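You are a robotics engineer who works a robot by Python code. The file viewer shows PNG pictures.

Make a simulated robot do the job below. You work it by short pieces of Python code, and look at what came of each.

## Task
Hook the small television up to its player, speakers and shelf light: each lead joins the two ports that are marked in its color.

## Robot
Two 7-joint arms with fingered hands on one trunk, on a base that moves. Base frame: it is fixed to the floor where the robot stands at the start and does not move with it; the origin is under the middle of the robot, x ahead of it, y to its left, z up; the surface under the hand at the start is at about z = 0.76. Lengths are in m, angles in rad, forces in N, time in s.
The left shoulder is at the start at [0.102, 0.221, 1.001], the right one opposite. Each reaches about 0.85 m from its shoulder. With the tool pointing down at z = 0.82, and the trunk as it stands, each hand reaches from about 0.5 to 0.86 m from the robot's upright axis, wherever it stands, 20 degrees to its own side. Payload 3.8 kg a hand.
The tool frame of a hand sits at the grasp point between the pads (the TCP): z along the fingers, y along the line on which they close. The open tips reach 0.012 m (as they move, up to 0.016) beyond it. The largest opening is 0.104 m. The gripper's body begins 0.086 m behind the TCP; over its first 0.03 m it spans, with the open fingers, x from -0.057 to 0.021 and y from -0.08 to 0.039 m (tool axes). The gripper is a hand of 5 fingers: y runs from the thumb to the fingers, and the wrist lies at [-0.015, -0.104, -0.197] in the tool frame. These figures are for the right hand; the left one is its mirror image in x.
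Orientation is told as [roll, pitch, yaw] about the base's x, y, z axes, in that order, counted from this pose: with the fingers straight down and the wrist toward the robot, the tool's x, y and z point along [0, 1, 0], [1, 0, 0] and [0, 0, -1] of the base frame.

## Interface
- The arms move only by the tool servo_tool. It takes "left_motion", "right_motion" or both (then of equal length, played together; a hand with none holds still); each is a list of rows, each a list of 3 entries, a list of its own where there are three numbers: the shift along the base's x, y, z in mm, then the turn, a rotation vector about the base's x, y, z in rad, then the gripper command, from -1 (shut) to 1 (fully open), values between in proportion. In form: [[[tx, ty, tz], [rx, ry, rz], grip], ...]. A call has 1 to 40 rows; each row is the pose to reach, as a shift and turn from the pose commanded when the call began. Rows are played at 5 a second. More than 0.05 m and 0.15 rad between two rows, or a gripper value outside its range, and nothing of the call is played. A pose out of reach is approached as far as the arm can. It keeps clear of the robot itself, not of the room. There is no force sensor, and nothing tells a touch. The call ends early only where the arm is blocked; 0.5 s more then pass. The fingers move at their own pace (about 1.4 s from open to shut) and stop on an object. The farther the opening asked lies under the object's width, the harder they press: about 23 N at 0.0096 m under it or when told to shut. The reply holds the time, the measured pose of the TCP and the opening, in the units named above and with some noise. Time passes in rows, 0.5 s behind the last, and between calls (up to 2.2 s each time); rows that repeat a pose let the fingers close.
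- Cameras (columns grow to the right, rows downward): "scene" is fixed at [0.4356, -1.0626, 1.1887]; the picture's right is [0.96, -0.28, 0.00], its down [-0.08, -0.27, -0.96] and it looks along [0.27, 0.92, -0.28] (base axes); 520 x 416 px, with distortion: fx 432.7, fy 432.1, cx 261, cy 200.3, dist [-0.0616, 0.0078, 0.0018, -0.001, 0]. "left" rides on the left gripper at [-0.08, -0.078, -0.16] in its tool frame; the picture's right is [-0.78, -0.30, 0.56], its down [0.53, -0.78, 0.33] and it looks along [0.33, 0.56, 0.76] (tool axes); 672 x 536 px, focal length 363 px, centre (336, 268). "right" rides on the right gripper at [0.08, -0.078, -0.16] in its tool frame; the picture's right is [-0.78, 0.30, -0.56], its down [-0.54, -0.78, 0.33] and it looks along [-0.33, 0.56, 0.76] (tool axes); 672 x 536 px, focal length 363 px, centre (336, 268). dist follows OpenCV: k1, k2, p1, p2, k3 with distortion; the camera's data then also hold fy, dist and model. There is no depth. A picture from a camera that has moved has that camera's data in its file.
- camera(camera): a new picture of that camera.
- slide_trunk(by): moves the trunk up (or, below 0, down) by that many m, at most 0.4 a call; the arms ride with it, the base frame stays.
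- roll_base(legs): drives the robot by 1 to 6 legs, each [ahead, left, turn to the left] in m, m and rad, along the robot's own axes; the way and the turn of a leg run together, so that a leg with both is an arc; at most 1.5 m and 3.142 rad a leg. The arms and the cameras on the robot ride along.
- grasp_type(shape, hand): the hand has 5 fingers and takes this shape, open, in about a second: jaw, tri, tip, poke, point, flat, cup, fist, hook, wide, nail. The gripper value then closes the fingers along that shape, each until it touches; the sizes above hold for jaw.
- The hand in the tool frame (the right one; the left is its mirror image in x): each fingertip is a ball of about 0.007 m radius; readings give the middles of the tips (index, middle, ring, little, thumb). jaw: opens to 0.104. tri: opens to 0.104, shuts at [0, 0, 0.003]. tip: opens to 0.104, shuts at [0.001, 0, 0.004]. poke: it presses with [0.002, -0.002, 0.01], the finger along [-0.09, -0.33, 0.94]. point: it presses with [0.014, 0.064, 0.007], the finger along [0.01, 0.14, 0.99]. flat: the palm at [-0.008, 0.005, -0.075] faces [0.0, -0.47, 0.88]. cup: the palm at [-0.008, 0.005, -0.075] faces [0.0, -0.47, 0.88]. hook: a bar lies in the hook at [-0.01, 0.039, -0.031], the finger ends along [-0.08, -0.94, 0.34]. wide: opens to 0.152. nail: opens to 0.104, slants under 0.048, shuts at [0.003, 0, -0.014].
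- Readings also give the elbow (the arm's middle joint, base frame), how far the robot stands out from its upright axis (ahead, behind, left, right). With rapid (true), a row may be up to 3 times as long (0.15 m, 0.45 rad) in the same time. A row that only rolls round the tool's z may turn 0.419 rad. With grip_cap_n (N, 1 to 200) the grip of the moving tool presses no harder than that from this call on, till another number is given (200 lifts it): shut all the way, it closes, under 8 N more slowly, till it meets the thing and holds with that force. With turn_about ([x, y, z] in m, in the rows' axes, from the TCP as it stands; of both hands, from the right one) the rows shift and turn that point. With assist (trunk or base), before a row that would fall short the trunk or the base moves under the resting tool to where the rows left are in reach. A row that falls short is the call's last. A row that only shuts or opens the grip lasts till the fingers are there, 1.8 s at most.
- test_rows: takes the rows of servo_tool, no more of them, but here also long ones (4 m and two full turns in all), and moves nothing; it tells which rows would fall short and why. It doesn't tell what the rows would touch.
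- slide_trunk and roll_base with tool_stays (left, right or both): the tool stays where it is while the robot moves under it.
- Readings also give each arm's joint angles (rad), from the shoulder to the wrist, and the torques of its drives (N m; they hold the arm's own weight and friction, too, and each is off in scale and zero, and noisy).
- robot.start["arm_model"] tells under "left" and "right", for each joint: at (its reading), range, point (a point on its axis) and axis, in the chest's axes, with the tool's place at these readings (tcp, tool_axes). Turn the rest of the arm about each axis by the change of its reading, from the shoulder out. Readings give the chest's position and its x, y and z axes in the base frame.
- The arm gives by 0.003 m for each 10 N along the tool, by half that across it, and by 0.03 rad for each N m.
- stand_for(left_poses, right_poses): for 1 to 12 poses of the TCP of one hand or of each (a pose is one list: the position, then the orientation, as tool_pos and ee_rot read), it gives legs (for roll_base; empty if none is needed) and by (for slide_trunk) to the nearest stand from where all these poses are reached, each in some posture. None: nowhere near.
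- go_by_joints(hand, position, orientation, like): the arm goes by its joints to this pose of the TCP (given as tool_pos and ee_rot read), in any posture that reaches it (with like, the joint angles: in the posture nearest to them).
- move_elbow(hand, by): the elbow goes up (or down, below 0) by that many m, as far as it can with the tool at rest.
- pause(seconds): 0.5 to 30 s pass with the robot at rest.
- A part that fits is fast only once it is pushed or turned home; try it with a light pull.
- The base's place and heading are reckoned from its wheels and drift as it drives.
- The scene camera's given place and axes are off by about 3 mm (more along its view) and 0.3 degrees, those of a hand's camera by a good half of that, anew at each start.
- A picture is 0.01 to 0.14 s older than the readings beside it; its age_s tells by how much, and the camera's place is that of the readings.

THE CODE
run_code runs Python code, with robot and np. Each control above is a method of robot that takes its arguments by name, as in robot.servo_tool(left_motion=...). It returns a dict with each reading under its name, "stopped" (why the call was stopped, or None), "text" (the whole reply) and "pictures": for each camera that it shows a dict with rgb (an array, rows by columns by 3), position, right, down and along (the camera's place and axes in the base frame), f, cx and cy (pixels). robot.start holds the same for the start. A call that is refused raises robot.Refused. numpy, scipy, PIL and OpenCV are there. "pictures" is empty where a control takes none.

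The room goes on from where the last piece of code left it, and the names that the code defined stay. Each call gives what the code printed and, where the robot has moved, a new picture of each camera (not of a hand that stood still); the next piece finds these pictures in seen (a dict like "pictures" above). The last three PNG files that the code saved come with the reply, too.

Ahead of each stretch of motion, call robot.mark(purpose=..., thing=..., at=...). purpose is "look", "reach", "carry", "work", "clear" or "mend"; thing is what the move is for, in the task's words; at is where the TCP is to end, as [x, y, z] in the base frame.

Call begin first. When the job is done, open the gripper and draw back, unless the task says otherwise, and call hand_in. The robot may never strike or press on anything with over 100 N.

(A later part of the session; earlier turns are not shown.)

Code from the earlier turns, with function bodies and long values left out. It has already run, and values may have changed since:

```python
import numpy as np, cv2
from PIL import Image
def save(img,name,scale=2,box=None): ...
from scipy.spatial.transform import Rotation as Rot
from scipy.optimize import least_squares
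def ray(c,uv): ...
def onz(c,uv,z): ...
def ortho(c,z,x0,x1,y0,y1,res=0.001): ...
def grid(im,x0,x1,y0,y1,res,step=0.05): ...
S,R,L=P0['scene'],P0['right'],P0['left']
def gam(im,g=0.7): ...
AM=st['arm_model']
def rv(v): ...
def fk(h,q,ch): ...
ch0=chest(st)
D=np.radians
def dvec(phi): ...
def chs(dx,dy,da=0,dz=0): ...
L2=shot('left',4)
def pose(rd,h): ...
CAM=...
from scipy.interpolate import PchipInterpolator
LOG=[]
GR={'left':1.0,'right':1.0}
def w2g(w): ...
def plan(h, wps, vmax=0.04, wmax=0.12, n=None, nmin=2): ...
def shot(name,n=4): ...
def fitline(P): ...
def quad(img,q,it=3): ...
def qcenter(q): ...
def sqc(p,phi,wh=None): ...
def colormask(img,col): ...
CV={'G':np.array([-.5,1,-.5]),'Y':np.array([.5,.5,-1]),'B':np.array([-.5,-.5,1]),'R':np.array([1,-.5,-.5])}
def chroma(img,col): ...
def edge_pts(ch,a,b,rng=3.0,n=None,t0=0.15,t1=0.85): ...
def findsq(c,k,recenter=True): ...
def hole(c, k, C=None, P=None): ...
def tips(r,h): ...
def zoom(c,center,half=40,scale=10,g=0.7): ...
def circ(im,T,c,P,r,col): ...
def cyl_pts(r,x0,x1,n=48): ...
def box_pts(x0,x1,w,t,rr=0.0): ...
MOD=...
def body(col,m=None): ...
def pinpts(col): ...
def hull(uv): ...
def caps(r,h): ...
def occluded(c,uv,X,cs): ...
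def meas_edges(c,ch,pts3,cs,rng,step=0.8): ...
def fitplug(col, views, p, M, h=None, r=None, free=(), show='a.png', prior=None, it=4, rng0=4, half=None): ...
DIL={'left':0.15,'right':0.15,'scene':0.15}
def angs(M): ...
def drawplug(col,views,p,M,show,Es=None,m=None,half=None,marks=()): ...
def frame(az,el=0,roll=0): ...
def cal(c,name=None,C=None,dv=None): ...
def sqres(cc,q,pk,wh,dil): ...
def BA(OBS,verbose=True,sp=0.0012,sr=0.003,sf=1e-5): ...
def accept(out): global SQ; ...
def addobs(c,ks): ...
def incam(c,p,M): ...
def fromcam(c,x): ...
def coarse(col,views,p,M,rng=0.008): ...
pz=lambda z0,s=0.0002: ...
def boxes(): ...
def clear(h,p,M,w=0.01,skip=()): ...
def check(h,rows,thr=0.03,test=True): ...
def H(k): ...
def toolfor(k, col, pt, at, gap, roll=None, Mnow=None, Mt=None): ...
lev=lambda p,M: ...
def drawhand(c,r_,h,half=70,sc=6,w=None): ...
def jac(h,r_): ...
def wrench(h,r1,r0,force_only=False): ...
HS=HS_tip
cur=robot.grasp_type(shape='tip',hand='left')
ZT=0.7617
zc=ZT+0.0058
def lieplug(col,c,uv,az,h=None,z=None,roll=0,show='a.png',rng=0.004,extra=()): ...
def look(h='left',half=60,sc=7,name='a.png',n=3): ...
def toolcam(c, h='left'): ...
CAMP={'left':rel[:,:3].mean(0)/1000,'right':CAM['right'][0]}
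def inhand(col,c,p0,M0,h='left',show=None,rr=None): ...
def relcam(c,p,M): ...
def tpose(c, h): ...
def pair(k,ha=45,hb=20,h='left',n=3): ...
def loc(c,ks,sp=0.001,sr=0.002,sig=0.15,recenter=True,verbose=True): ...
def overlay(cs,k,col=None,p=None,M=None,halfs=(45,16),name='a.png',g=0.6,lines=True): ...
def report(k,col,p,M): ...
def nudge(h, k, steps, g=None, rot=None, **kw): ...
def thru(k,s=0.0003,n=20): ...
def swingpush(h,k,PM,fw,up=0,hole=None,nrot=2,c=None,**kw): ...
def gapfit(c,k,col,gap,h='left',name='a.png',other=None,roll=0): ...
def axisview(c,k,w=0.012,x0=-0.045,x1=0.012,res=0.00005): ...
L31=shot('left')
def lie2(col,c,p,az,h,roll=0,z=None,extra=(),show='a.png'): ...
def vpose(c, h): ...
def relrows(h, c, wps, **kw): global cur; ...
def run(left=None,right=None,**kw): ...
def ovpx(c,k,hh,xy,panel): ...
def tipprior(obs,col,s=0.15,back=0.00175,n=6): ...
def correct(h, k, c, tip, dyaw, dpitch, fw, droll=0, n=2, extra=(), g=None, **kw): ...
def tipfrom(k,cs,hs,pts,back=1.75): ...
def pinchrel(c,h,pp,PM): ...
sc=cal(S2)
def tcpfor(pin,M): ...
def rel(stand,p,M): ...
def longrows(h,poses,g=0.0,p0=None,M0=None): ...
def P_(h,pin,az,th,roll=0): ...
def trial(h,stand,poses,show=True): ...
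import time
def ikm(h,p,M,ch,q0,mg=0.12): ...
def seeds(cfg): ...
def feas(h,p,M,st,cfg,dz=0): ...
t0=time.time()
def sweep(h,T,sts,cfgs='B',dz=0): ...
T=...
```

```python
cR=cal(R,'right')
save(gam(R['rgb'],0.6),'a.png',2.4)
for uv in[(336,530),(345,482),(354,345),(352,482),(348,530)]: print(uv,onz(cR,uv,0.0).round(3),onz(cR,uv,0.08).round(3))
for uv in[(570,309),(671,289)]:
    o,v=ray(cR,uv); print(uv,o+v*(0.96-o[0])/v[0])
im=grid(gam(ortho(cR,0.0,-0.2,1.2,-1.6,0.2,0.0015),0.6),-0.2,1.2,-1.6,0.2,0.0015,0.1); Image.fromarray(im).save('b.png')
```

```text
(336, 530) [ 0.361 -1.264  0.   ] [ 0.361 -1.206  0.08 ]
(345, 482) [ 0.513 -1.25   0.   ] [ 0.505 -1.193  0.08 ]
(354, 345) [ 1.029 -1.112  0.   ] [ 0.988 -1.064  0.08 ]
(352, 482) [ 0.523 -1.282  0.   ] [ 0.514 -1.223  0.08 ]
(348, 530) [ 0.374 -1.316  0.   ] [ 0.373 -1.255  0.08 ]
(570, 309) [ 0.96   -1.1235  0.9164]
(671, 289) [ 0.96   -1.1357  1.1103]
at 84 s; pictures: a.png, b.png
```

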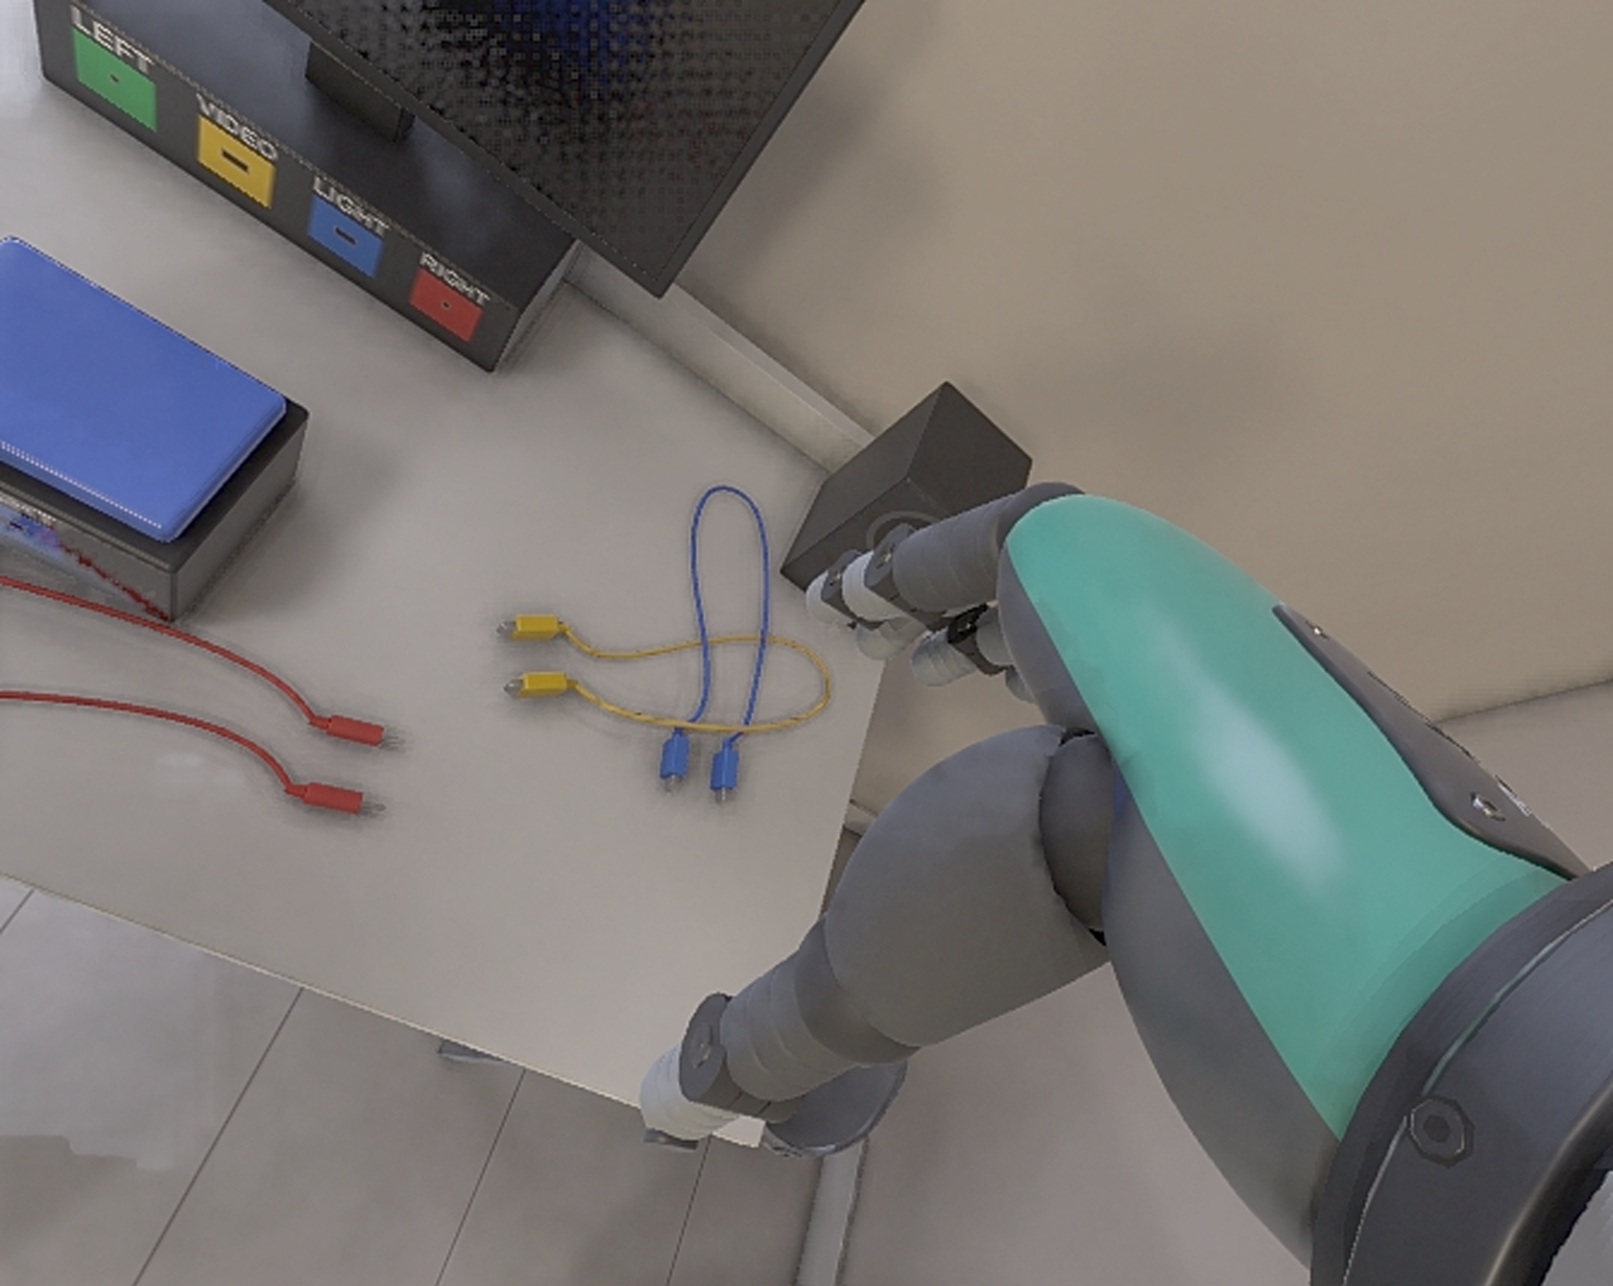

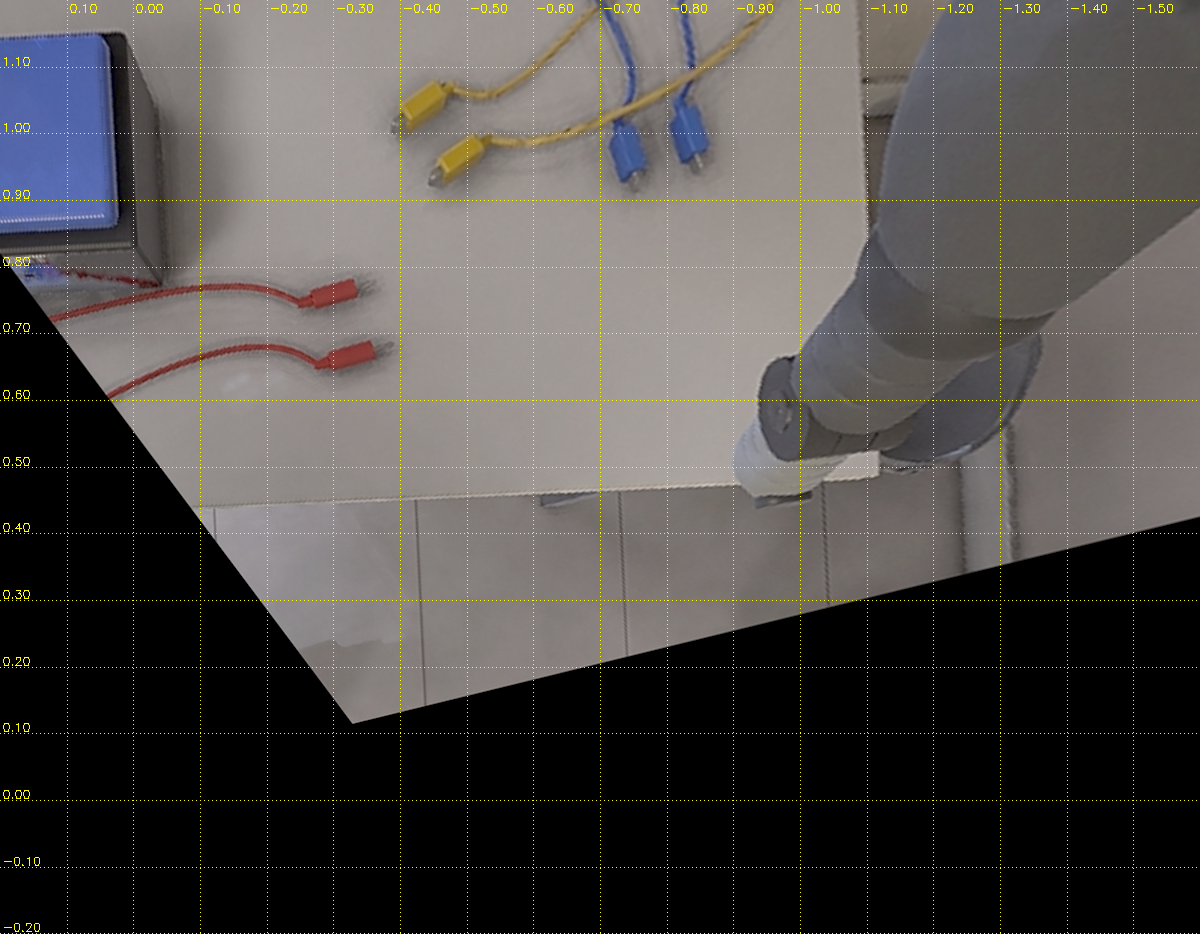

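```python
print(DIL,CV)
PL={}
for n,col,c0,az in[('b1','B',(0.616,-0.491),-162),('b2','B',(0.628,-0.529),-162),('y1','Y',(0.644,-0.365),123),('y2','Y',(0.612,-0.389),123)]:
    M_=frame(az,0,90); p_=np.r_[c0,ZT+MOD[col]['w']/2]+dvec(az)*MOD[col]['L']/2
    p_=coarse(col,[cR,sc],p_,M_,0.008)
    PL[n]=fitplug(col,[cR,sc],p_,M_,free=('L','w','t'),show='a.png' if n=='b1' else 'b.png' if n=='y2' else None)
for n,c0,az in[('r1',(0.533,-0.313),-77),('r2',(0.493,-0.324),-77)]:
    M_=frame(az); p_=coarse('R',[cR,sc],np.r_[c0,zc]+dvec(az)*0.0137,M_,0.008); PL[n]=fitplug('R',[cR,sc],p_,M_,show=None)
```

```text
{'left': 0.15, 'right': 0.15, 'scene': 0.15} {'G': array([-0.5,  1. , -0.5]), 'Y': array([ 0.5,  0.5, -1. ]), 'B': array([-0.5, -0.5,  1. ]), 'R': array([ 1. , -0.5, -0.5])}
plug [ 0.6062 -0.4963  0.7717] az -162.6 el -2.2 roll 87.9 n [62, 64] med res 0.09 px sd mm [0.3  0.27 0.33] deg [1.3 1.1 1.4] {'L': np.float64(0.0248), 'w': np.float64(0.0197), 't': np.float64(0.0096)}
plug [ 0.6169 -0.5346  0.7716] az -163.0 el -0.8 roll 90.2 n [58, 61] med res 0.06 px sd mm [0.29 0.27 0.3 ] deg [1.3 1.1 1.2] {'L': np.float64(0.0252), 'w': np.float64(0.0194), 't': np.float64(0.0102)}
plug [ 0.6378 -0.3566  0.773 ] az 125.5 el -0.6 roll 87.3 n [59, 46] med res 0.05 px sd mm [0.3  0.41 0.57] deg [2.8 1.3 2.2] {'L': np.float64(0.0245), 'w': np.float64(0.0181), 't': np.float64(0.0103)}
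plug [ 0.6069 -0.3795  0.7718] az 125.9 el -1.5 roll 76.6 n [57, 49] med res 0.10 px sd mm [0.37 0.47 0.6 ] deg [1.6 1.2 2.8] {'L': np.float64(0.0242), 'w': np.float64(0.0192), 't': np.float64(0.011)}
plug [ 0.531  -0.3244  0.776 ] az -81.1 el 14.2 roll 0.5 n [70, 34] med res 0.20 px sd mm [0.29 0.25 0.53] deg [0.9 1.7 1.1] {}
plug [ 0.4935 -0.3355  0.7753] az -78.6 el 11.9 roll 0.3 n [72, 35] med res 0.19 px sd mm [0.29 0.24 0.51] deg [0.9 1.8 1. ] {}
at 84 s; pictures: a.png, b.png
```

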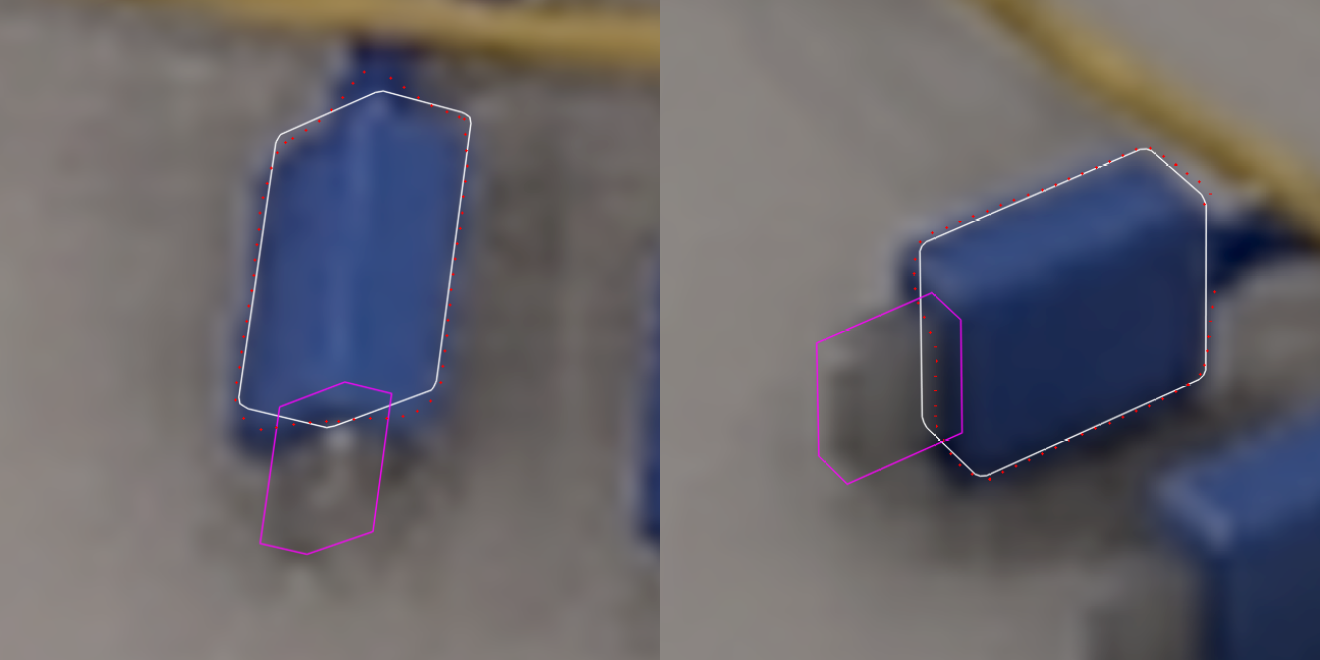

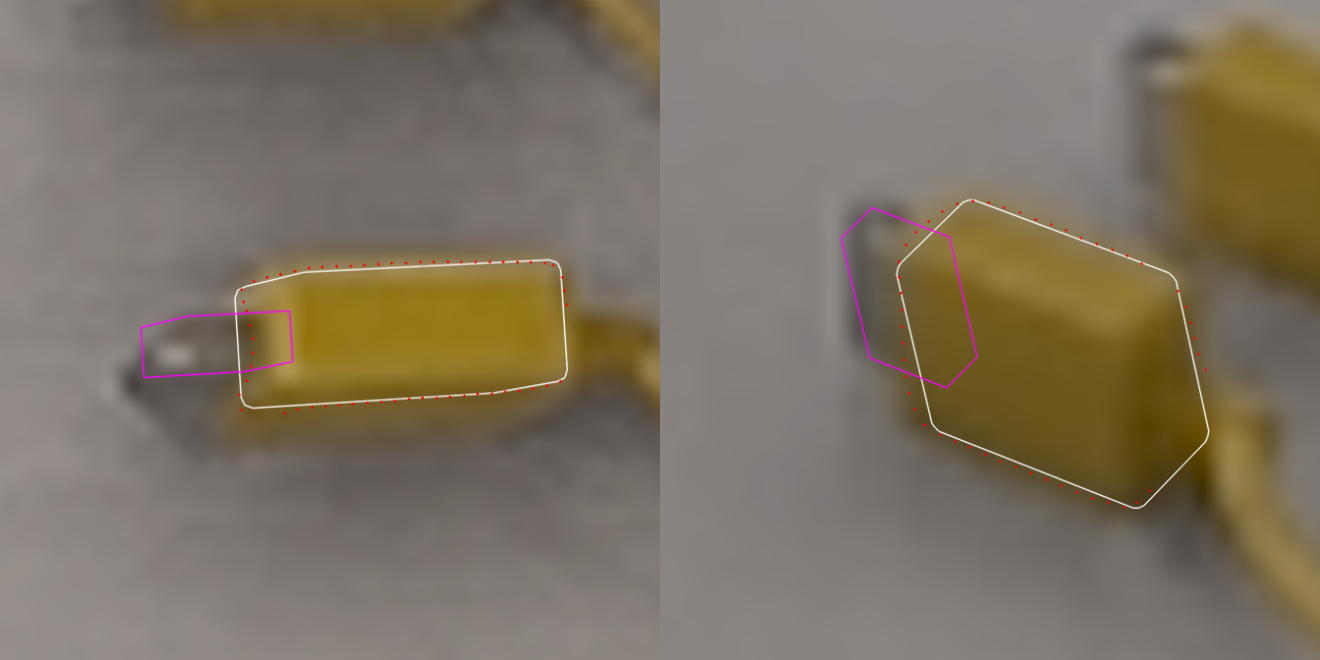

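```python
MOD['B'].update(L=0.0265,w=0.0205,t=0.011); MOD['Y'].update(L=0.0265,w=0.0205,t=0.011)
def chest(r=None):
    r=r or cur; return np.array(r['chest position']),np.array(r['chest axes']).T
print(chest(),ch0)
def rowsfrom(h,poses,grips,vmax=0.04,wmax=0.12,start=None,n=None):
    # poses: dense list of (p,M); resampled by arc length with ease in/out
    p0,M0=start or pose(cur,h); P=[p0]+[np.array(p) for p,M in poses]; Ms=[M0]+[M for p,M in poses]
    G=np.r_[GR[h],grips if np.ndim(grips) else np.linspace(GR[h],grips,len(poses))]
    W=[Rot.from_matrix(Ms[i+1]@Ms[i].T).as_rotvec() for i in range(len(poses))]
    dl=np.array([max(np.linalg.norm(P[i+1]-P[i])/vmax,np.linalg.norm(W[i])/wmax,1e-4) for i in range(len(poses))]); s=np.r_[0,np.cumsum(dl)]
    N=n or int(np.ceil(s[-1]))+3
    v=np.minimum(1,np.minimum(np.arange(1,N+1),np.arange(N,0,-1))/2.5); ts=np.cumsum(v)/v.sum()*s[-1]; rows=[]
    for t in ts:
        i=min(np.searchsorted(s,t,side='right')-1,len(poses)-1); u=(t-s[i])/dl[i]
        p=P[i]+(P[i+1]-P[i])*u; M=rv(W[i]*u)@Ms[i]
        rows.append([[float(a) for a in (p-p0)*1000],[float(a) for a in Rot.from_matrix(M@M0.T).as_rotvec()],float(np.clip(G[i]+(G[i+1]-G[i])*u,-1,1))])
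    return rows
def spinpath(h,qa,qb,pts,ch,Ma=None,Mb=None,n=40,lag=(0,1)):
    # orientation from the joint-space blend, position along a smooth curve through pts
    pts=np.array(pts); s=np.r_[0,np.cumsum(np.linalg.norm(np.diff(pts,axis=0),axis=1))]; f=PchipInterpolator(s/s[-1],pts); out=[]
    ea=np.zeros(3) if Ma is None else Rot.from_matrix(Ma@fk(h,qa,ch)[1].T).as_rotvec(); eb=np.zeros(3) if Mb is None else Rot.from_matrix(Mb@fk(h,qb,ch)[1].T).as_rotvec()
    for t in np.linspace(0,1,n+1)[1:]:
        u=np.clip((t-lag[0])/(lag[1]-lag[0]),0,1); out.append((f(t),rv(ea*(1-u)+eb*u)@fk(h,qa+(qb-qa)*u,ch)[1]))
    return out
st=(0.03,-0.37,0); h='left'; TH=28
b1c=PL['b1'][0]-dvec(-163)*0.0135
ph,Mh=rel(st,*P_(h,(b1c[0]-0.005,b1c[1]-0.008,0.895),-163,TH))
qa=np.array(cur['left_joint angles']); qb,e=ikm(h,ph,Mh,ch0,np.array([1.9,0,-1.6,0.8,-1,1.1,2.6]),0.05); print(qb.round(2),e)
p0,M0=pose(cur,h)
path=spinpath(h,qa,qb,[p0,(0.715,0.008,0.88),(0.66,-0.03,0.93),(0.61,-0.1,0.92),ph],ch0,M0,Mh,lag=(0.12,1))
for p,M in path[::4]: print(p.round(3),'z',M[:,2].round(2),'fw az %.0f'%np.degrees(np.arctan2(-M[1,0],-M[0,0])))
rowsL=rowsfrom(h,path,w2g(0.04),wmax=0.135)
pr,Mr=pose(cur,'right')
rowsR=plan('right',[(pr+[-0.09,-0.09,-0.01],Mr,None)],n=12); rowsR+= [rowsR[-1]]*(len(rowsL)-len(rowsR))
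check(h,rowsL,test=False); print(robot.test_rows(left_motion=rowsL,right_motion=rowsR)['text'])
```

```text
(array([0.0652, 0.0002, 1.0135]), array([[ 0.9457,  0.    ,  0.325 ],
       [ 0.    ,  1.    , -0.0001],
       [-0.325 ,  0.0001,  0.9457]])) (array([0.0636, 0.0004, 1.0133]), array([[ 0.9459,  0.    ,  0.3246],
       [ 0.    ,  1.    , -0.0001],
       [-0.3246,  0.0001,  0.9459]]))
[ 2.02  0.01 -1.57  0.72 -0.78  1.32  2.69] 2.4069113843371525e-07
[0.745 0.01  0.824] z [ 0.58 -0.15 -0.8 ] fw az 11
[0.733 0.009 0.851] z [ 0.58 -0.15 -0.8 ] fw az 12
[0.719 0.008 0.875] z [ 0.67 -0.18 -0.72] fw az 39
[0.702 0.004 0.897] z [ 0.73 -0.12 -0.67] fw az 62
[ 0.683 -0.01   0.918] z [ 0.74 -0.02 -0.67] fw az 82
[ 0.663 -0.027  0.93 ] z [ 0.67  0.1  -0.73] fw az 103
[ 0.646 -0.047  0.929] z [ 0.52  0.18 -0.83] fw az 125
[ 0.629 -0.071  0.926] z [ 0.3   0.2  -0.93] fw az 147
[ 0.613 -0.096  0.921] z [ 0.03  0.14 -0.99] fw az 168
[ 0.597 -0.116  0.911] z [-0.25  0.   -0.97] fw az -175
31 rows; clearance {}
left hand would fall short: row 28 (row 28: the arm is stretched; short by 0.008 m and 6.021 rad; another posture of the arm reaches the last pose; with assist the robot looks for a place from which the rows are in reach)
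left fingertips at the last pose, as now bent (base frame): [[0.59, -0.151, 0.895], [0.612, -0.117, 0.936], [0.63, -0.109, 0.936], [0.643, -0.104, 0.936], [0.577, -0.108, 0.895]]
right fingertips at the last pose, as now bent (base frame): [[0.577, -0.255, 0.927], [0.594, -0.258, 0.926], [0.61, -0.264, 0.93], [0.622, -0.276, 0.947], [0.554, -0.363, 0.888]]
at 84 s; pictures: scene
```

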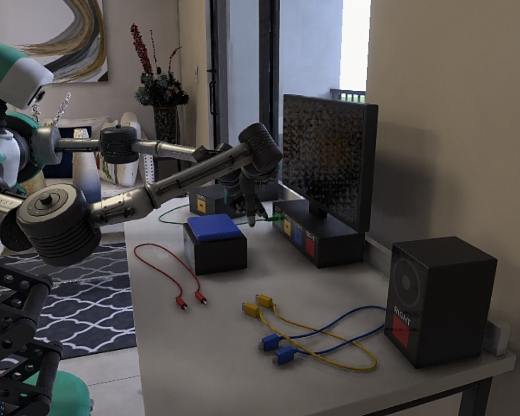

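```python
def unwrap(rows):
    prev=np.zeros(3)
    for r in rows:
        w=np.array(r[1]); n=np.linalg.norm(w)
        if n>1e-6:
            c=[w*(n+2*np.pi*k)/n for k in(-1,0,1)]; w=min(c,key=lambda x:np.linalg.norm(x-prev))
        r[1]=[float(a) for a in w]; prev=w
    return rows
_rowsfrom=rowsfrom
def rowsfrom(*a,**k): return unwrap(_rowsfrom(*a,**k))
rowsL=rowsfrom(h,path,w2g(0.04),wmax=0.135)
print(robot.test_rows(left_motion=rowsL,right_motion=rowsR)['text'])
# whole sequence, sparse
pk=rel(st,*P_(h,(b1c[0]-0.004,b1c[1]+0.015,0.769),-163,TH)); po=rel(st,*P_(h,(0.50,-0.49,0.80),-170,TH)); pl=rel(st,*P_(h,(0.49,-0.13,0.81),2.7,TH)); pl2=rel(st,*P_(h,(0.517,-0.129,0.80),2.7,TH))
q1,e1=ikm(h,*pk,ch0,qb,0.05); q2,e2=ikm(h,*po,ch0,q1,0.05); q3,e3=ikm(h,*pl,ch0,np.array([2.2,0.8,-1.9,2.2,-2,1.85,0]),0.05); print(q1.round(2),q2.round(2),q3.round(2),e1,e2,e3)
pts=[po[0]]+[rel(st,p,np.eye(3))[0] for p in[(0.46,-0.42,0.84),(0.45,-0.3,0.86),(0.46,-0.18,0.84)]]+[pl[0]]
path2=spinpath(h,q2,q3,pts,ch0,po[1],pl[1])
for p,M in path2[::4]: print(p.round(3),'z',M[:,2].round(2),'y',M[:,1].round(2),'fw az %.0f'%np.degrees(np.arctan2(-M[1,0],-M[0,0])))
seq=path[3::4]+[pk,po]+path2[3::4]+[pl2]
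rr=unwrap(longrows(h,seq)); rR=[rowsR[-1]]*len(rr)
print(robot.test_rows(left_motion=rr,right_motion=rR)['text'])
```

```text
every row is in reach
left fingertips at the last pose, as now bent (base frame): [[0.59, -0.151, 0.895], [0.612, -0.117, 0.936], [0.63, -0.109, 0.936], [0.643, -0.104, 0.936], [0.577, -0.108, 0.895]]
right fingertips at the last pose, as now bent (base frame): [[0.577, -0.255, 0.927], [0.594, -0.258, 0.926], [0.61, -0.264, 0.93], [0.622, -0.276, 0.947], [0.554, -0.363, 0.888]]
[ 1.82  0.09 -1.64  0.81 -0.82  1.17  2.55] [ 1.96  0.3  -1.73  1.43 -0.8   0.97  2.76] [ 2.29  0.94 -2.02  2.43 -2.    1.95  0.05] 1.5545340799850555e-07 3.851029543577372e-07 2.586807212748863e-07
[ 0.465 -0.113  0.808] z [-0.41 -0.03 -0.91] y [ 0.1  -1.   -0.01] fw az -174
[ 0.443 -0.083  0.827] z [-0.18  0.13 -0.97] y [-0.21 -0.97 -0.09] fw az 169
[ 0.43 -0.05  0.84] z [ 0.05  0.22 -0.97] y [-0.49 -0.85 -0.22] fw az 151
[ 0.425 -0.013  0.849] z [ 0.27  0.25 -0.93] y [-0.7  -0.62 -0.36] fw az 132
[0.421 0.027 0.857] z [ 0.43  0.21 -0.88] y [-0.82 -0.32 -0.48] fw az 112
[0.42  0.067 0.86 ] z [ 0.54  0.14 -0.83] y [-0.84  0.02 -0.55] fw az 94
[0.421 0.107 0.858] z [ 0.59  0.06 -0.8 ] y [-0.77  0.35 -0.54] fw az 75
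[0.424 0.147 0.851] z [ 0.6 -0.  -0.8] y [-0.62  0.64 -0.46] fw az 56
[0.429 0.185 0.841] z [ 0.56 -0.03 -0.83] y [-0.42  0.85 -0.32] fw az 37
[0.442 0.218 0.828] z [ 0.51 -0.02 -0.86] y [-0.21  0.97 -0.14] fw az 17
every row is in reach
left fingertips at the last pose, as now bent (base frame): [[0.486, 0.263, 0.8], [0.456, 0.236, 0.841], [0.437, 0.232, 0.841], [0.423, 0.23, 0.841], [0.488, 0.218, 0.8]]
right fingertips at the last pose, as now bent (base frame): [[0.577, -0.255, 0.927], [0.594, -0.258, 0.926], [0.61, -0.264, 0.93], [0.622, -0.276, 0.947], [0.554, -0.363, 0.888]]
at 84 s; pictures: scene
```

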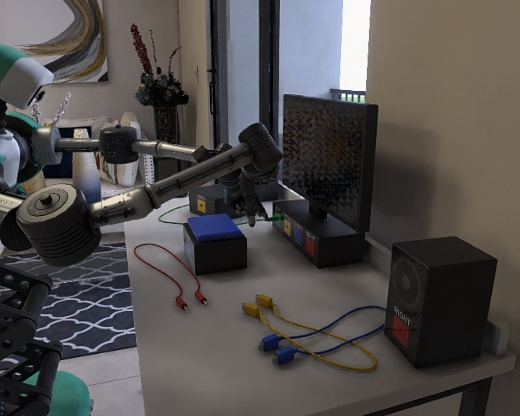

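```python
robot.mark(purpose='reach',thing='blue lead, first plug',at=[0.614,-0.50,0.895])
r_=run(left=rowsL,right=rowsR)
print(cur['robot x, y, heading'],cur['stands out'])
L46=shot('left',3); R46=shot('right',3)
```

```text
t 90.7 stopped None
left [ 0.5851 -0.1292  0.8965] [-0.491 -0.004 -1.281] w 0.0377 q [ 1.94  0.01 -1.4   0.74 -0.96  1.36  2.73] tau [16.89  0.51  6.11  0.82  0.83 -0.38  0.04]
right [ 0.5704 -0.3105  0.9098] [ 0.003 -0.35   1.312] w 0.104 q [ 1.56  1.22 -0.95  1.42  2.31 -1.4  -1.13] tau [11.38  3.56  9.3   1.49  1.01  0.42 -0.15]
["left joints allow a turn about the tool's z of: [0.175, -0.175]", "right joints allow a turn about the tool's z of: [4.189, -0.873]"]
 meas-cmd [-1.   0.6 -3.5 -2.  -4.5 -2.7]
 meas-cmd [ 1.4 -0.8  0.9 -0.  -0.   2. ]
[-0.0013, -0.0045, 0.003] [0.714, 0.316, 0.294, 0.548]
at 91 s; pictures: scene, right, left
```

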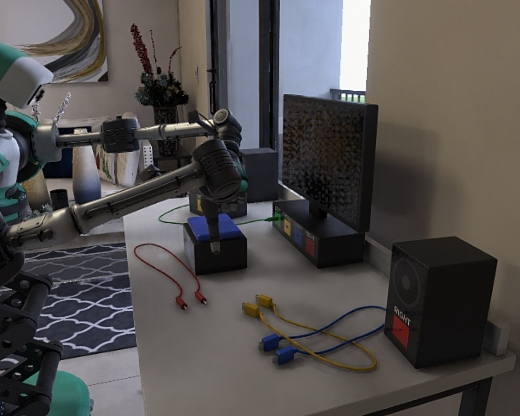

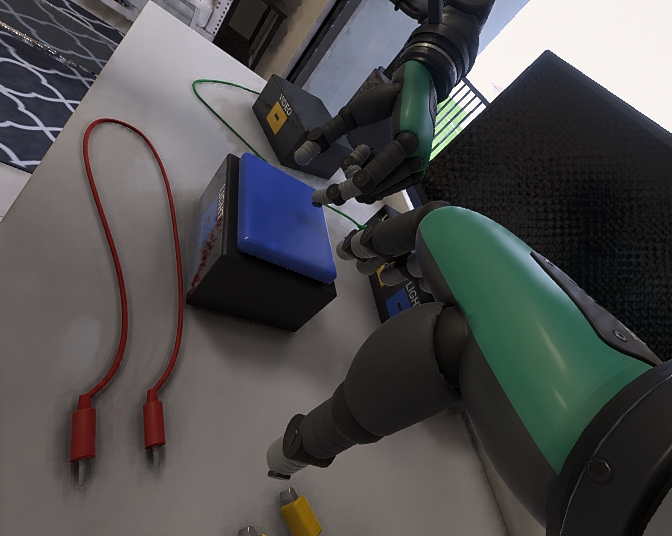

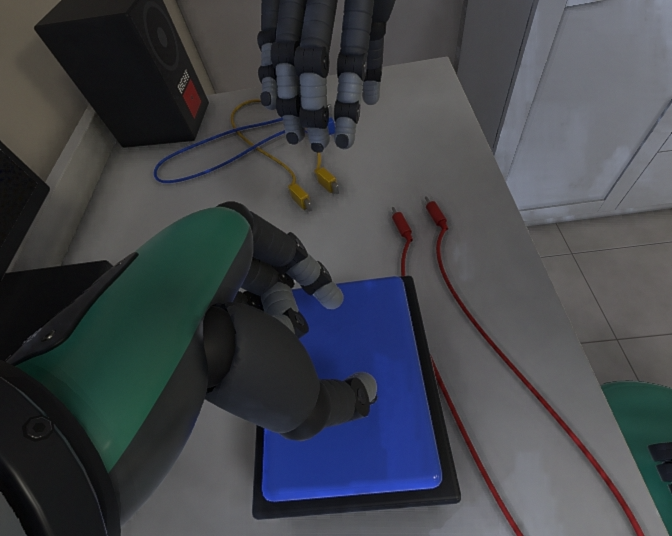

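```python
cL=cal(L46)
for uv in[(530,224),(600,217),(668,208)]: print(uv,onz(cL,uv,0).round(3))
save(gam(L46['rgb'],0.6),'a.png',2)
```

```text
(530, 224) [-0.004 -0.897  0.   ]
(600, 217) [-0.241 -0.9    0.   ]
(668, 208) [-0.468 -0.913  0.   ]
at 91 s; pictures: a.png
```

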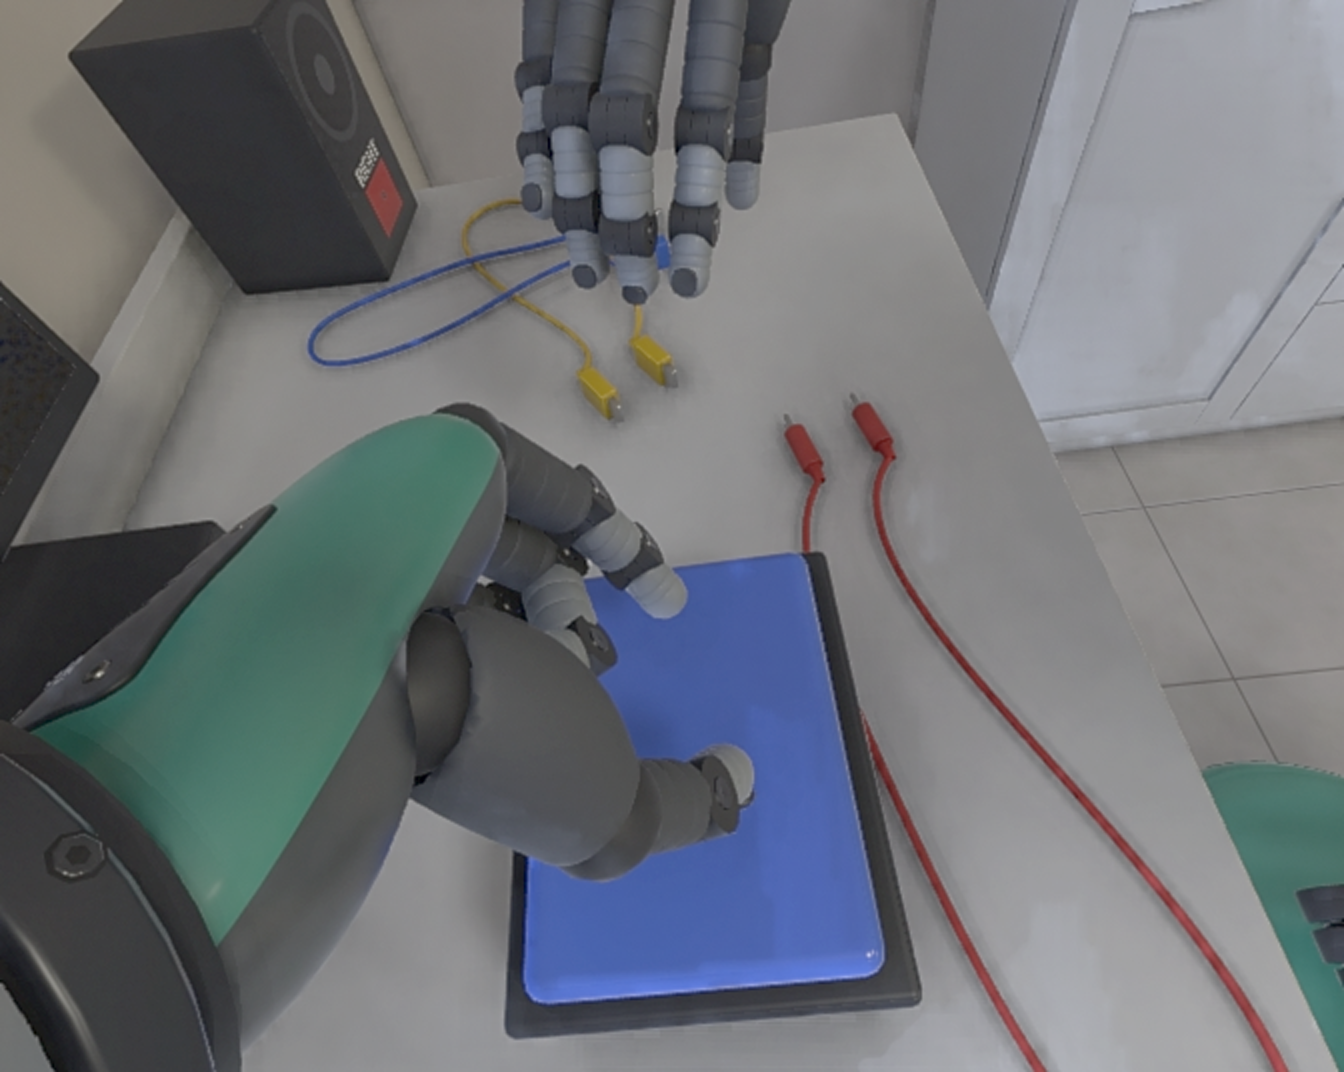

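```python
def ony(c,uv,y):
    o,v=ray(c,uv); return o+v*(y-o[1])/v[1]
for uv in[(495,152),(537,1),(566,5),(600,2)]: print(uv,ony(cL,uv,-0.895).round(3))
for uv in[(456,68),(466,1)]: print(uv,ony(cL,uv,-1.24).round(3))
print(cur['right_elbow'],cur['stands out'],cur['right_joint angles'])
print(np.round(fk('right',np.array(cur['right_joint angles']),chest())[2],3))
print(LOG[-3]['stands out'],LOG[-3]['right_elbow'])
```

```text
(495, 152) [ 0.195 -0.895  0.347]
(537, 1) [ 0.197 -0.895  0.719]
(566, 5) [ 0.136 -0.895  0.703]
(600, 2) [ 0.07  -0.895  0.7  ]
(456, 68) [ 0.246 -1.24   0.411]
(466, 1) [ 0.245 -1.24   0.599]
[0.2225, -0.4872, 0.9786] [0.714, 0.316, 0.294, 0.548] [1.555, 1.223, -0.953, 1.415, 2.309, -1.405, -1.126]
[[ 0.101 -0.152  1.003]
 [ 0.101 -0.221  1.003]
 [ 0.129 -0.304  0.993]
 [ 0.222 -0.488  0.978]
 [ 0.327 -0.503  1.001]
 [ 0.541 -0.474  1.06 ]
 [ 0.552 -0.43   1.03 ]]
[0.772, 0.316, 0.294, 0.488] [0.3185, -0.4191, 0.9773]
at 91 s; pictures: none, as the robot has not moved
```

```python
def ikel(h,p,M,ch,q0,ez):
    rg=np.array(AM[h]['range'])
    def f(q):
        a,b,J=fk(h,q,ch); return np.r_[a-p,0.3*cv2.Rodrigues(b@M.T)[0].ravel(),0.05*(J[3][2]-ez)]
    r=least_squares(f,np.clip(q0,rg[:,0]+1e-3,rg[:,1]-1e-3),bounds=(rg[:,0],rg[:,1])); return r.x,np.linalg.norm(r.fun[:6])
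q=np.array(cur['right_joint angles']); pr,Mr=pose(cur,'right')
for ez in(0.94,0.9,0.86,0.82,0.78):
    q,e=ikel('right',pr,Mr,chest(),q,ez); print(ez,q.round(2),round(e,4),fk('right',q,chest())[2][3].round(3))
```

```text
0.94 [ 1.29  1.1  -0.54  1.4   2.12 -1.52 -1.04] 0.0 [ 0.236 -0.474  0.94 ]
0.9 [ 1.16  0.91 -0.21  1.4   1.89 -1.69 -0.97] 0.0 [ 0.256 -0.449  0.9  ]
0.86 [ 1.14  0.6   0.15  1.4   1.52 -1.97 -0.93] 0.0 [ 0.295 -0.389  0.86 ]
0.82 [ 1.15  0.55  0.19  1.4   1.47 -2.01 -0.93] 0.0001 [ 0.301 -0.379  0.857]
0.78 [ 1.15  0.55  0.19  1.4   1.47 -2.01 -0.93] 0.0002 [ 0.301 -0.379  0.857]
at 91 s; pictures: none, as the robot has not moved
```

```python
def spheres(h,p,M,w=0.01):
    X=HS[:,:3].copy(); X[:2,1]-=(w-0.008)/2; X[2,1]-=(w-0.008)/3; X[6:8,1]+=(w-0.008)/2; X[8,1]+=(w-0.008)/4
    if h=='left': X[:,0]*=-1
    return np.c_[p+X@M.T,HS[:,3]]
def armsph(h,q,ch,w=0.01):
    p,M,J=fk(h,q,ch); S=spheres(h,p,M,w)
    L=[np.r_[J[3]+(J[5]-J[3])*t,0.06 if t==0 else 0.04] for t in np.linspace(0,1,7)]+[np.r_[J[1]+(J[3]-J[1])*t,0.05] for t in (0.33,0.66)]
    return np.vstack([S,L]),p,M,J
def sdist(A,B): return (np.linalg.norm(A[:,None,:3]-B[None,:,:3],axis=2)-A[:,None,3]-B[None,:,3]).min()
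def losclear(o,P,S):
    v=np.array(P)-o; t=np.clip((S[:,:3]-o)@v/(v@v),0,1); return (np.linalg.norm(o+t[:,None]*v-S[:,:3],axis=1)-S[:,3])
chS=chs(st[0],st[1]); LS=[]; q=qb.copy()
for pin,az in[((b1c[0],b1c[1],0.895),-163),((b1c[0],b1c[1],0.77),-163),((0.63,-0.55,0.77),-163),((0.50,-0.49,0.80),-170)]:
    q,e=ikm('left',*P_('left',pin,az,TH),chS,q,0.03); LS.append(armsph('left',q,chS,0.035)[0])
for p,M in path2[3::4]:
    q,e=ikm('left',p+[st[0],st[1],0],M,chS,q,0.03); LS.append(armsph('left',q,chS,0.02)[0])
Slight=LS[-1]
for pin,az in[((0.51,-0.32,0.77),-77),((0.6,-0.47,0.77),-110),((0.783,-0.133,0.8),2.7)]:
    e,q=feas('left',*P_('left',pin,az,TH),st,'B'); print(e,q.round(2)); LS.append(armsph('left',q,chS,0.03)[0])
Stv=LS[-1]; LSa=np.vstack(LS)
TG={'light':(0.53,-0.128,0.8),'tvB':(0.797,-0.132,0.8),'tvY':(0.794,-0.062,0.8),'b':(0.61,-0.5,0.77),'y':(0.62,-0.37,0.77),'r':(0.51,-0.33,0.77)}
scp=sc['position']; rgR=np.array(AM['right']['range'])
def restcost(q,show=False):
    S,p,M,J=armsph('right',q,chS,0.01); o=p+M@CAMP['right']; A=CAM['right'][1]@M.T; c=0; pen=lambda x:max(0,x)
    c+=30*pen(0.05-sdist(S,LSa))+30*pen(0.80-(S[:,2]-S[:,3])[S[:,0]+S[:,3]>0.37].min())+30*pen(-(J[3][1]-st[1])-0.35)+5*np.maximum(0,np.maximum(rgR[:,0]+0.2-q,q-rgR[:,1]+0.2)).sum()
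    info={}
    for k,P in TG.items():
        X=A@(np.array(P)-o); uv=363*X[:2]/max(X[2],1e-3); own=losclear(o,P,S[:23]).min(); sv=losclear(scp,P,S).min()
        c+=(pen(abs(uv[0])-290)+pen(abs(uv[1])-225))/200+20*pen(0.015-own)+(5*pen(0.02-sv)); info[k]=(uv+[336,268]).round().tolist(),round(own,3),round(sv,3),round(np.linalg.norm(X),2)
    c+=np.linalg.norm(o-TG['light'])+np.linalg.norm(o-TG['tvB'])+10*pen(o[0]-0.44)+20*pen(0.01-losclear(o,TG['light'],Slight[4:]).min())+20*pen(0.01-losclear(o,TG['tvB'],Stv[4:]).min())
    c+=0.03*np.abs(q-qR0).sum()
    if show: print('cost %.2f'%c,q.round(2),'tcp',p.round(3),'cam',o.round(3),'elbow',J[3].round(3),'gap %.3f'%sdist(S,LSa),info)
    return c
from scipy.optimize import minimize
qR0=np.array(cur['right_joint angles']); rng=np.random.default_rng(0); res=[]
t0=time.time()
while time.time()-t0<40:
    s=minimize(restcost,qR0+rng.normal(0,0.45,7),method='Nelder-Mead',options=dict(maxfev=1200,xatol=1e-2,fatol=1e-3,adaptive=True)); res.append((s.fun,s.x))
res.sort(key=lambda x:x[0])
for c_,q in res[:4]: restcost(q,True)
```

```text
0.007565577252258397 [ 2.48  0.75 -2.36  2.39 -2.48  0.9  -0.72]
6.882979303993426e-07 [ 1.9   0.48 -1.74  1.71 -1.97  0.68 -1.89]
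1.605045262537732e-06 [ 1.86  0.42 -1.6   1.11 -2.36  1.66 -0.68]
Traceback (most recent call last):
  File "code103", line 38, in <module>
    s=minimize(restcost,qR0+rng.normal(0,0.45,7),method='Nelder-Mead',options=dict(maxfev=1200,xatol=1e-2,fatol=1e-3,adaptive=True)); res.append((s.fun,s.x))
  File "code103", line 25, in restcost
    c+=30*pen(0.05-sdist(S,LSa))+30*pen(0.80-(S[:,2]-S[:,3])[S[:,0]+S[:,3]>0.37].min())+30*pen(-(J[3][1]-st[1])-0.35)+5*np.maximum(0,np.maximum(rgR[:,0]+0.2-q,q-rgR[:,1]+0.2)).sum()
                                             ~~~~~~~~~~~~~~~~~~~~~~~~~~~~~~~~~~~~~~~^^
ValueError: zero-size array to reduction operation minimum which has no identity
at 91 s; pictures: none, as the robot has not moved
```

```python
def restcost(q,show=False):
    S,p,M,J=armsph('right',q,chS,0.01); o=p+M@CAMP['right']; A=CAM['right'][1]@M.T; c=0; pen=lambda x:max(0,x)
    c+=30*pen(0.05-sdist(S,LSa))+30*pen(0.80-np.r_[9,(S[:,2]-S[:,3])[S[:,0]+S[:,3]>0.37]].min())+30*pen(-(J[3][1]-st[1])-0.35)+5*np.maximum(0,np.maximum(rgR[:,0]+0.2-q,q-rgR[:,1]+0.2)).sum()
    c+=30*pen((S[:,0]+S[:,3]).max()-0.76)
    info={}
    for k,P in TG.items():
        X=A@(np.array(P)-o); uv=363*X[:2]/max(X[2],0.05); own=losclear(o,P,S[:23]).min(); sv=losclear(scp,P,S).min()
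        c+=(pen(abs(uv[0])-290)+pen(abs(uv[1])-225))/200+20*pen(0.015-own)+(5*pen(0.02-sv)); info[k]=(uv+[336,268]).round().tolist(),float(round(own,3)),float(round(sv,3)),float(round(np.linalg.norm(X),2))
    c+=np.linalg.norm(o-TG['light'])+np.linalg.norm(o-TG['tvB'])+10*pen(o[0]-0.44)+20*pen(0.01-losclear(o,TG['light'],Slight[4:]).min())+20*pen(0.01-losclear(o,TG['tvB'],Stv[4:]).min())
    c+=0.03*np.abs(q-qR0).sum()
    if show: print('cost %.2f'%c,q.round(2),'tcp',p.round(3),'cam',o.round(3),'elbow',J[3].round(3),'gap %.3f'%sdist(S,LSa),info)
    return c
res=[]; t0=time.time()
while time.time()-t0<45:
    s=minimize(restcost,qR0+rng.normal(0,0.45,7),method='Nelder-Mead',options=dict(maxfev=1500,xatol=1e-2,fatol=1e-3,adaptive=True)); res.append((s.fun,s.x))
res.sort(key=lambda x:x[0]); print(len(res))
for c_,q in res[:5]: restcost(q,True)
```

```text
26
cost 1.47 [ 1.23  0.45  0.08  2.04  1.6  -1.8  -0.86] tcp [ 0.525 -0.52   1.048] cam [ 0.389 -0.651  1.098] elbow [ 0.354 -0.72   0.86 ] gap 0.050 {'light': ([195.0, 168.0], 0.047, 0.02, 0.62), 'tvB': ([261.0, 297.0], 0.032, 0.108, 0.72), 'tvY': ([268.0, 274.0], 0.034, 0.096, 0.77), 'b': ([49.0, 427.0], 0.047, 0.108, 0.42), 'y': ([132.0, 326.0], 0.047, 0.087, 0.49), 'r': ([92.0, 228.0], 0.047, 0.034, 0.47)}
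cost 1.57 [ 1.23  0.43  0.26  2.    1.69 -1.81 -0.66] tcp [ 0.507 -0.556  1.084] cam [ 0.369 -0.689  1.123] elbow [ 0.354 -0.719  0.86 ] gap 0.096 {'light': ([131.0, 218.0], 0.047, 0.021, 0.67), 'tvB': ([227.0, 322.0], 0.041, 0.091, 0.77), 'tvY': ([229.0, 299.0], 0.046, 0.082, 0.82), 'b': ([56.0, 493.0], 0.047, 0.101, 0.47), 'y': ([110.0, 381.0], 0.047, 0.082, 0.54), 'r': ([46.0, 301.0], 0.047, 0.034, 0.52)}
cost 1.99 [ 2.05  0.52 -0.7   1.48  1.74 -1.81 -0.94] tcp [ 0.567 -0.467  1.141] cam [ 0.44  -0.57   1.247] elbow [ 0.387 -0.72   1.061] gap 0.050 {'light': ([253.0, 132.0], 0.047, 0.024, 0.64), 'tvB': ([304.0, 268.0], 0.019, 0.11, 0.72), 'tvY': ([322.0, 248.0], 0.018, 0.103, 0.76), 'b': ([46.0, 325.0], 0.047, 0.107, 0.51), 'y': ([149.0, 264.0], 0.047, 0.085, 0.55), 'r': ([128.0, 174.0], 0.047, 0.04, 0.54)}
cost 2.00 [ 1.96  0.51 -0.6   1.63  1.49 -1.81 -1.17] tcp [ 0.589 -0.478  1.145] cam [ 0.44 -0.58  1.22] elbow [ 0.392 -0.72   1.04 ] gap 0.050 {'light': ([289.0, 47.0], 0.047, 0.02, 0.62), 'tvB': ([294.0, 209.0], 0.039, 0.109, 0.71), 'tvY': ([318.0, 194.0], 0.035, 0.102, 0.75), 'b': ([14.0, 179.0], 0.047, 0.097, 0.49), 'y': ([141.0, 150.0], 0.047, 0.076, 0.53), 'r': ([144.0, 43.0], 0.047, 0.027, 0.52)}
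cost 2.01 [ 2.49  0.52 -0.66  2.31  1.95 -1.81 -0.49] tcp [ 0.298 -0.413  1.138] cam [ 0.143 -0.521  1.188] elbow [ 0.337 -0.72   1.165] gap 0.084 {'light': ([294.0, 194.0], 0.043, 0.11, 0.67), 'tvB': ([263.0, 286.0], 0.033, 0.172, 0.85), 'tvY': ([288.0, 276.0], 0.025, 0.163, 0.89), 'b': ([46.0, 269.0], 0.047, 0.19, 0.63), 'y': ([148.0, 250.0], 0.047, 0.168, 0.65), 'r': ([175.0, 192.0], 0.047, 0.136, 0.59)}
at 91 s; pictures: none, as the robot has not moved
```

```python
robot.mark(purpose='clear',thing='right elbow, away from the cabinet',at=[0.57,-0.31,0.91])
cur=robot.move_elbow(hand='right',by=-0.118); LOG.append(cur)
print(cur['text'])
```

```text
clock: 92.5
left_tool_pos: [0.5856, -0.1294, 0.8961]
left_ee_rot: [-0.488, -0.005, -1.281]
left_width: 0.0377
left_shape: tip
left_fingertips: [[0.0006, 0.0261, 0.004], [0.0085, -0.0048, -0.0474], [0.0252, -0.0072, -0.0554], [0.0357, -0.0079, -0.0629], [-0.0003, -0.0273, 0.0026]]
left_joint angles: [1.944, 0.012, -1.393, 0.74, -0.963, 1.363, 2.728]
left_joint torques: [17.72, 0.23, 6.1, 0.3, 0.74, -0.27, 0.01]
left_elbow: [0.3945, 0.1944, 1.018]
right_tool_pos: [0.5705, -0.3107, 0.9095]
right_ee_rot: [0.002, -0.351, 1.308]
right_width: 0.104
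right_shape: jaw
right_fingertips: [[0.0056, 0.0578, 0.0033], [-0.0111, 0.0594, 0.0033], [-0.0283, 0.0588, 0.0], [-0.0427, 0.0574, -0.019], [-0.0009, -0.0588, 0.0016]]
right_joint angles: [1.129, 0.658, 0.096, 1.419, 1.595, -1.913, -0.92]
right_joint torques: [13.36, 6.53, 4.86, 4.8, 0.87, 0.57, -0.09]
right_elbow: [0.286, -0.4032, 0.8637]
trunk travel left (down, up): [-0.1, 0.356]
robot x, y, heading: [-0.0013, -0.0045, 0.003]
stands out: [0.714, 0.316, 0.294, 0.529]
chest position: [0.0645, -0.0006, 1.0132]
chest axes: [[0.9454, -0.0001, -0.3258], [0.0001, 1.0, 0.0], [0.3258, 0.0, 0.9454]]
at 92 s; pictures: scene
```

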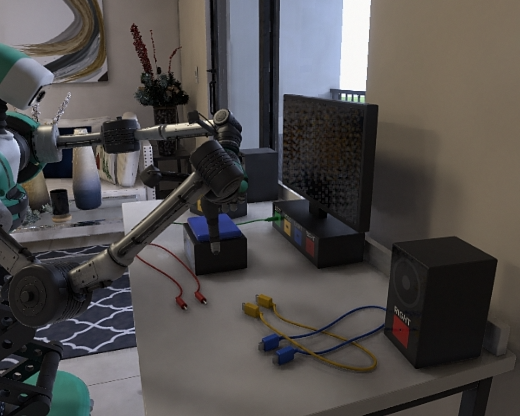

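```python
robot.mark(purpose='reach',thing='blue lead, first plug',at=[0.614,-0.50,0.895])
cur=robot.roll_base(legs=[[0.03,-0.366,0.0]]); LOG.append(cur)
print(cur['text'])
L47=shot('left',4); R47=shot('right',4); S47=shot('scene',4)
```

```text
clock: 95.2
left_tool_pos: [0.6162, -0.4966, 0.8975]
left_ee_rot: [-0.488, -0.005, -1.284]
left_width: 0.0377
left_shape: tip
left_fingertips: [[0.0006, 0.0261, 0.004], [0.0085, -0.0048, -0.0474], [0.0252, -0.0072, -0.0554], [0.0357, -0.0079, -0.0629], [-0.0003, -0.0273, 0.0026]]
left_joint angles: [1.944, 0.012, -1.393, 0.74, -0.963, 1.361, 2.728]
left_joint torques: [17.68, -0.36, 5.99, 0.44, 0.84, -0.3, -0.06]
left_elbow: [0.4257, -0.1723, 1.0198]
right_tool_pos: [0.5981, -0.6783, 0.9091]
right_ee_rot: [0.002, -0.347, 1.309]
right_width: 0.104
right_shape: jaw
right_fingertips: [[0.0056, 0.0578, 0.0033], [-0.0111, 0.0594, 0.0033], [-0.0283, 0.0588, 0.0], [-0.0427, 0.0574, -0.019], [-0.0009, -0.0588, 0.0016]]
right_joint angles: [1.131, 0.66, 0.091, 1.419, 1.597, -1.913, -0.92]
right_joint torques: [13.05, 6.58, 4.85, 5.31, 0.94, 0.64, -0.11]
right_elbow: [0.3158, -0.77, 0.8618]
trunk travel left (down, up): [-0.1, 0.357]
robot x, y, heading: [0.0266, -0.3641, -0.002]
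stands out: [0.714, 0.334, 0.333, 0.529]
chest position: [0.0944, -0.3673, 1.0135]
chest axes: [[0.9455, -0.0019, -0.3255], [0.0023, 1.0, 0.0009], [0.3255, -0.0016, 0.9455]]
at 95 s; pictures: scene, right, left
```

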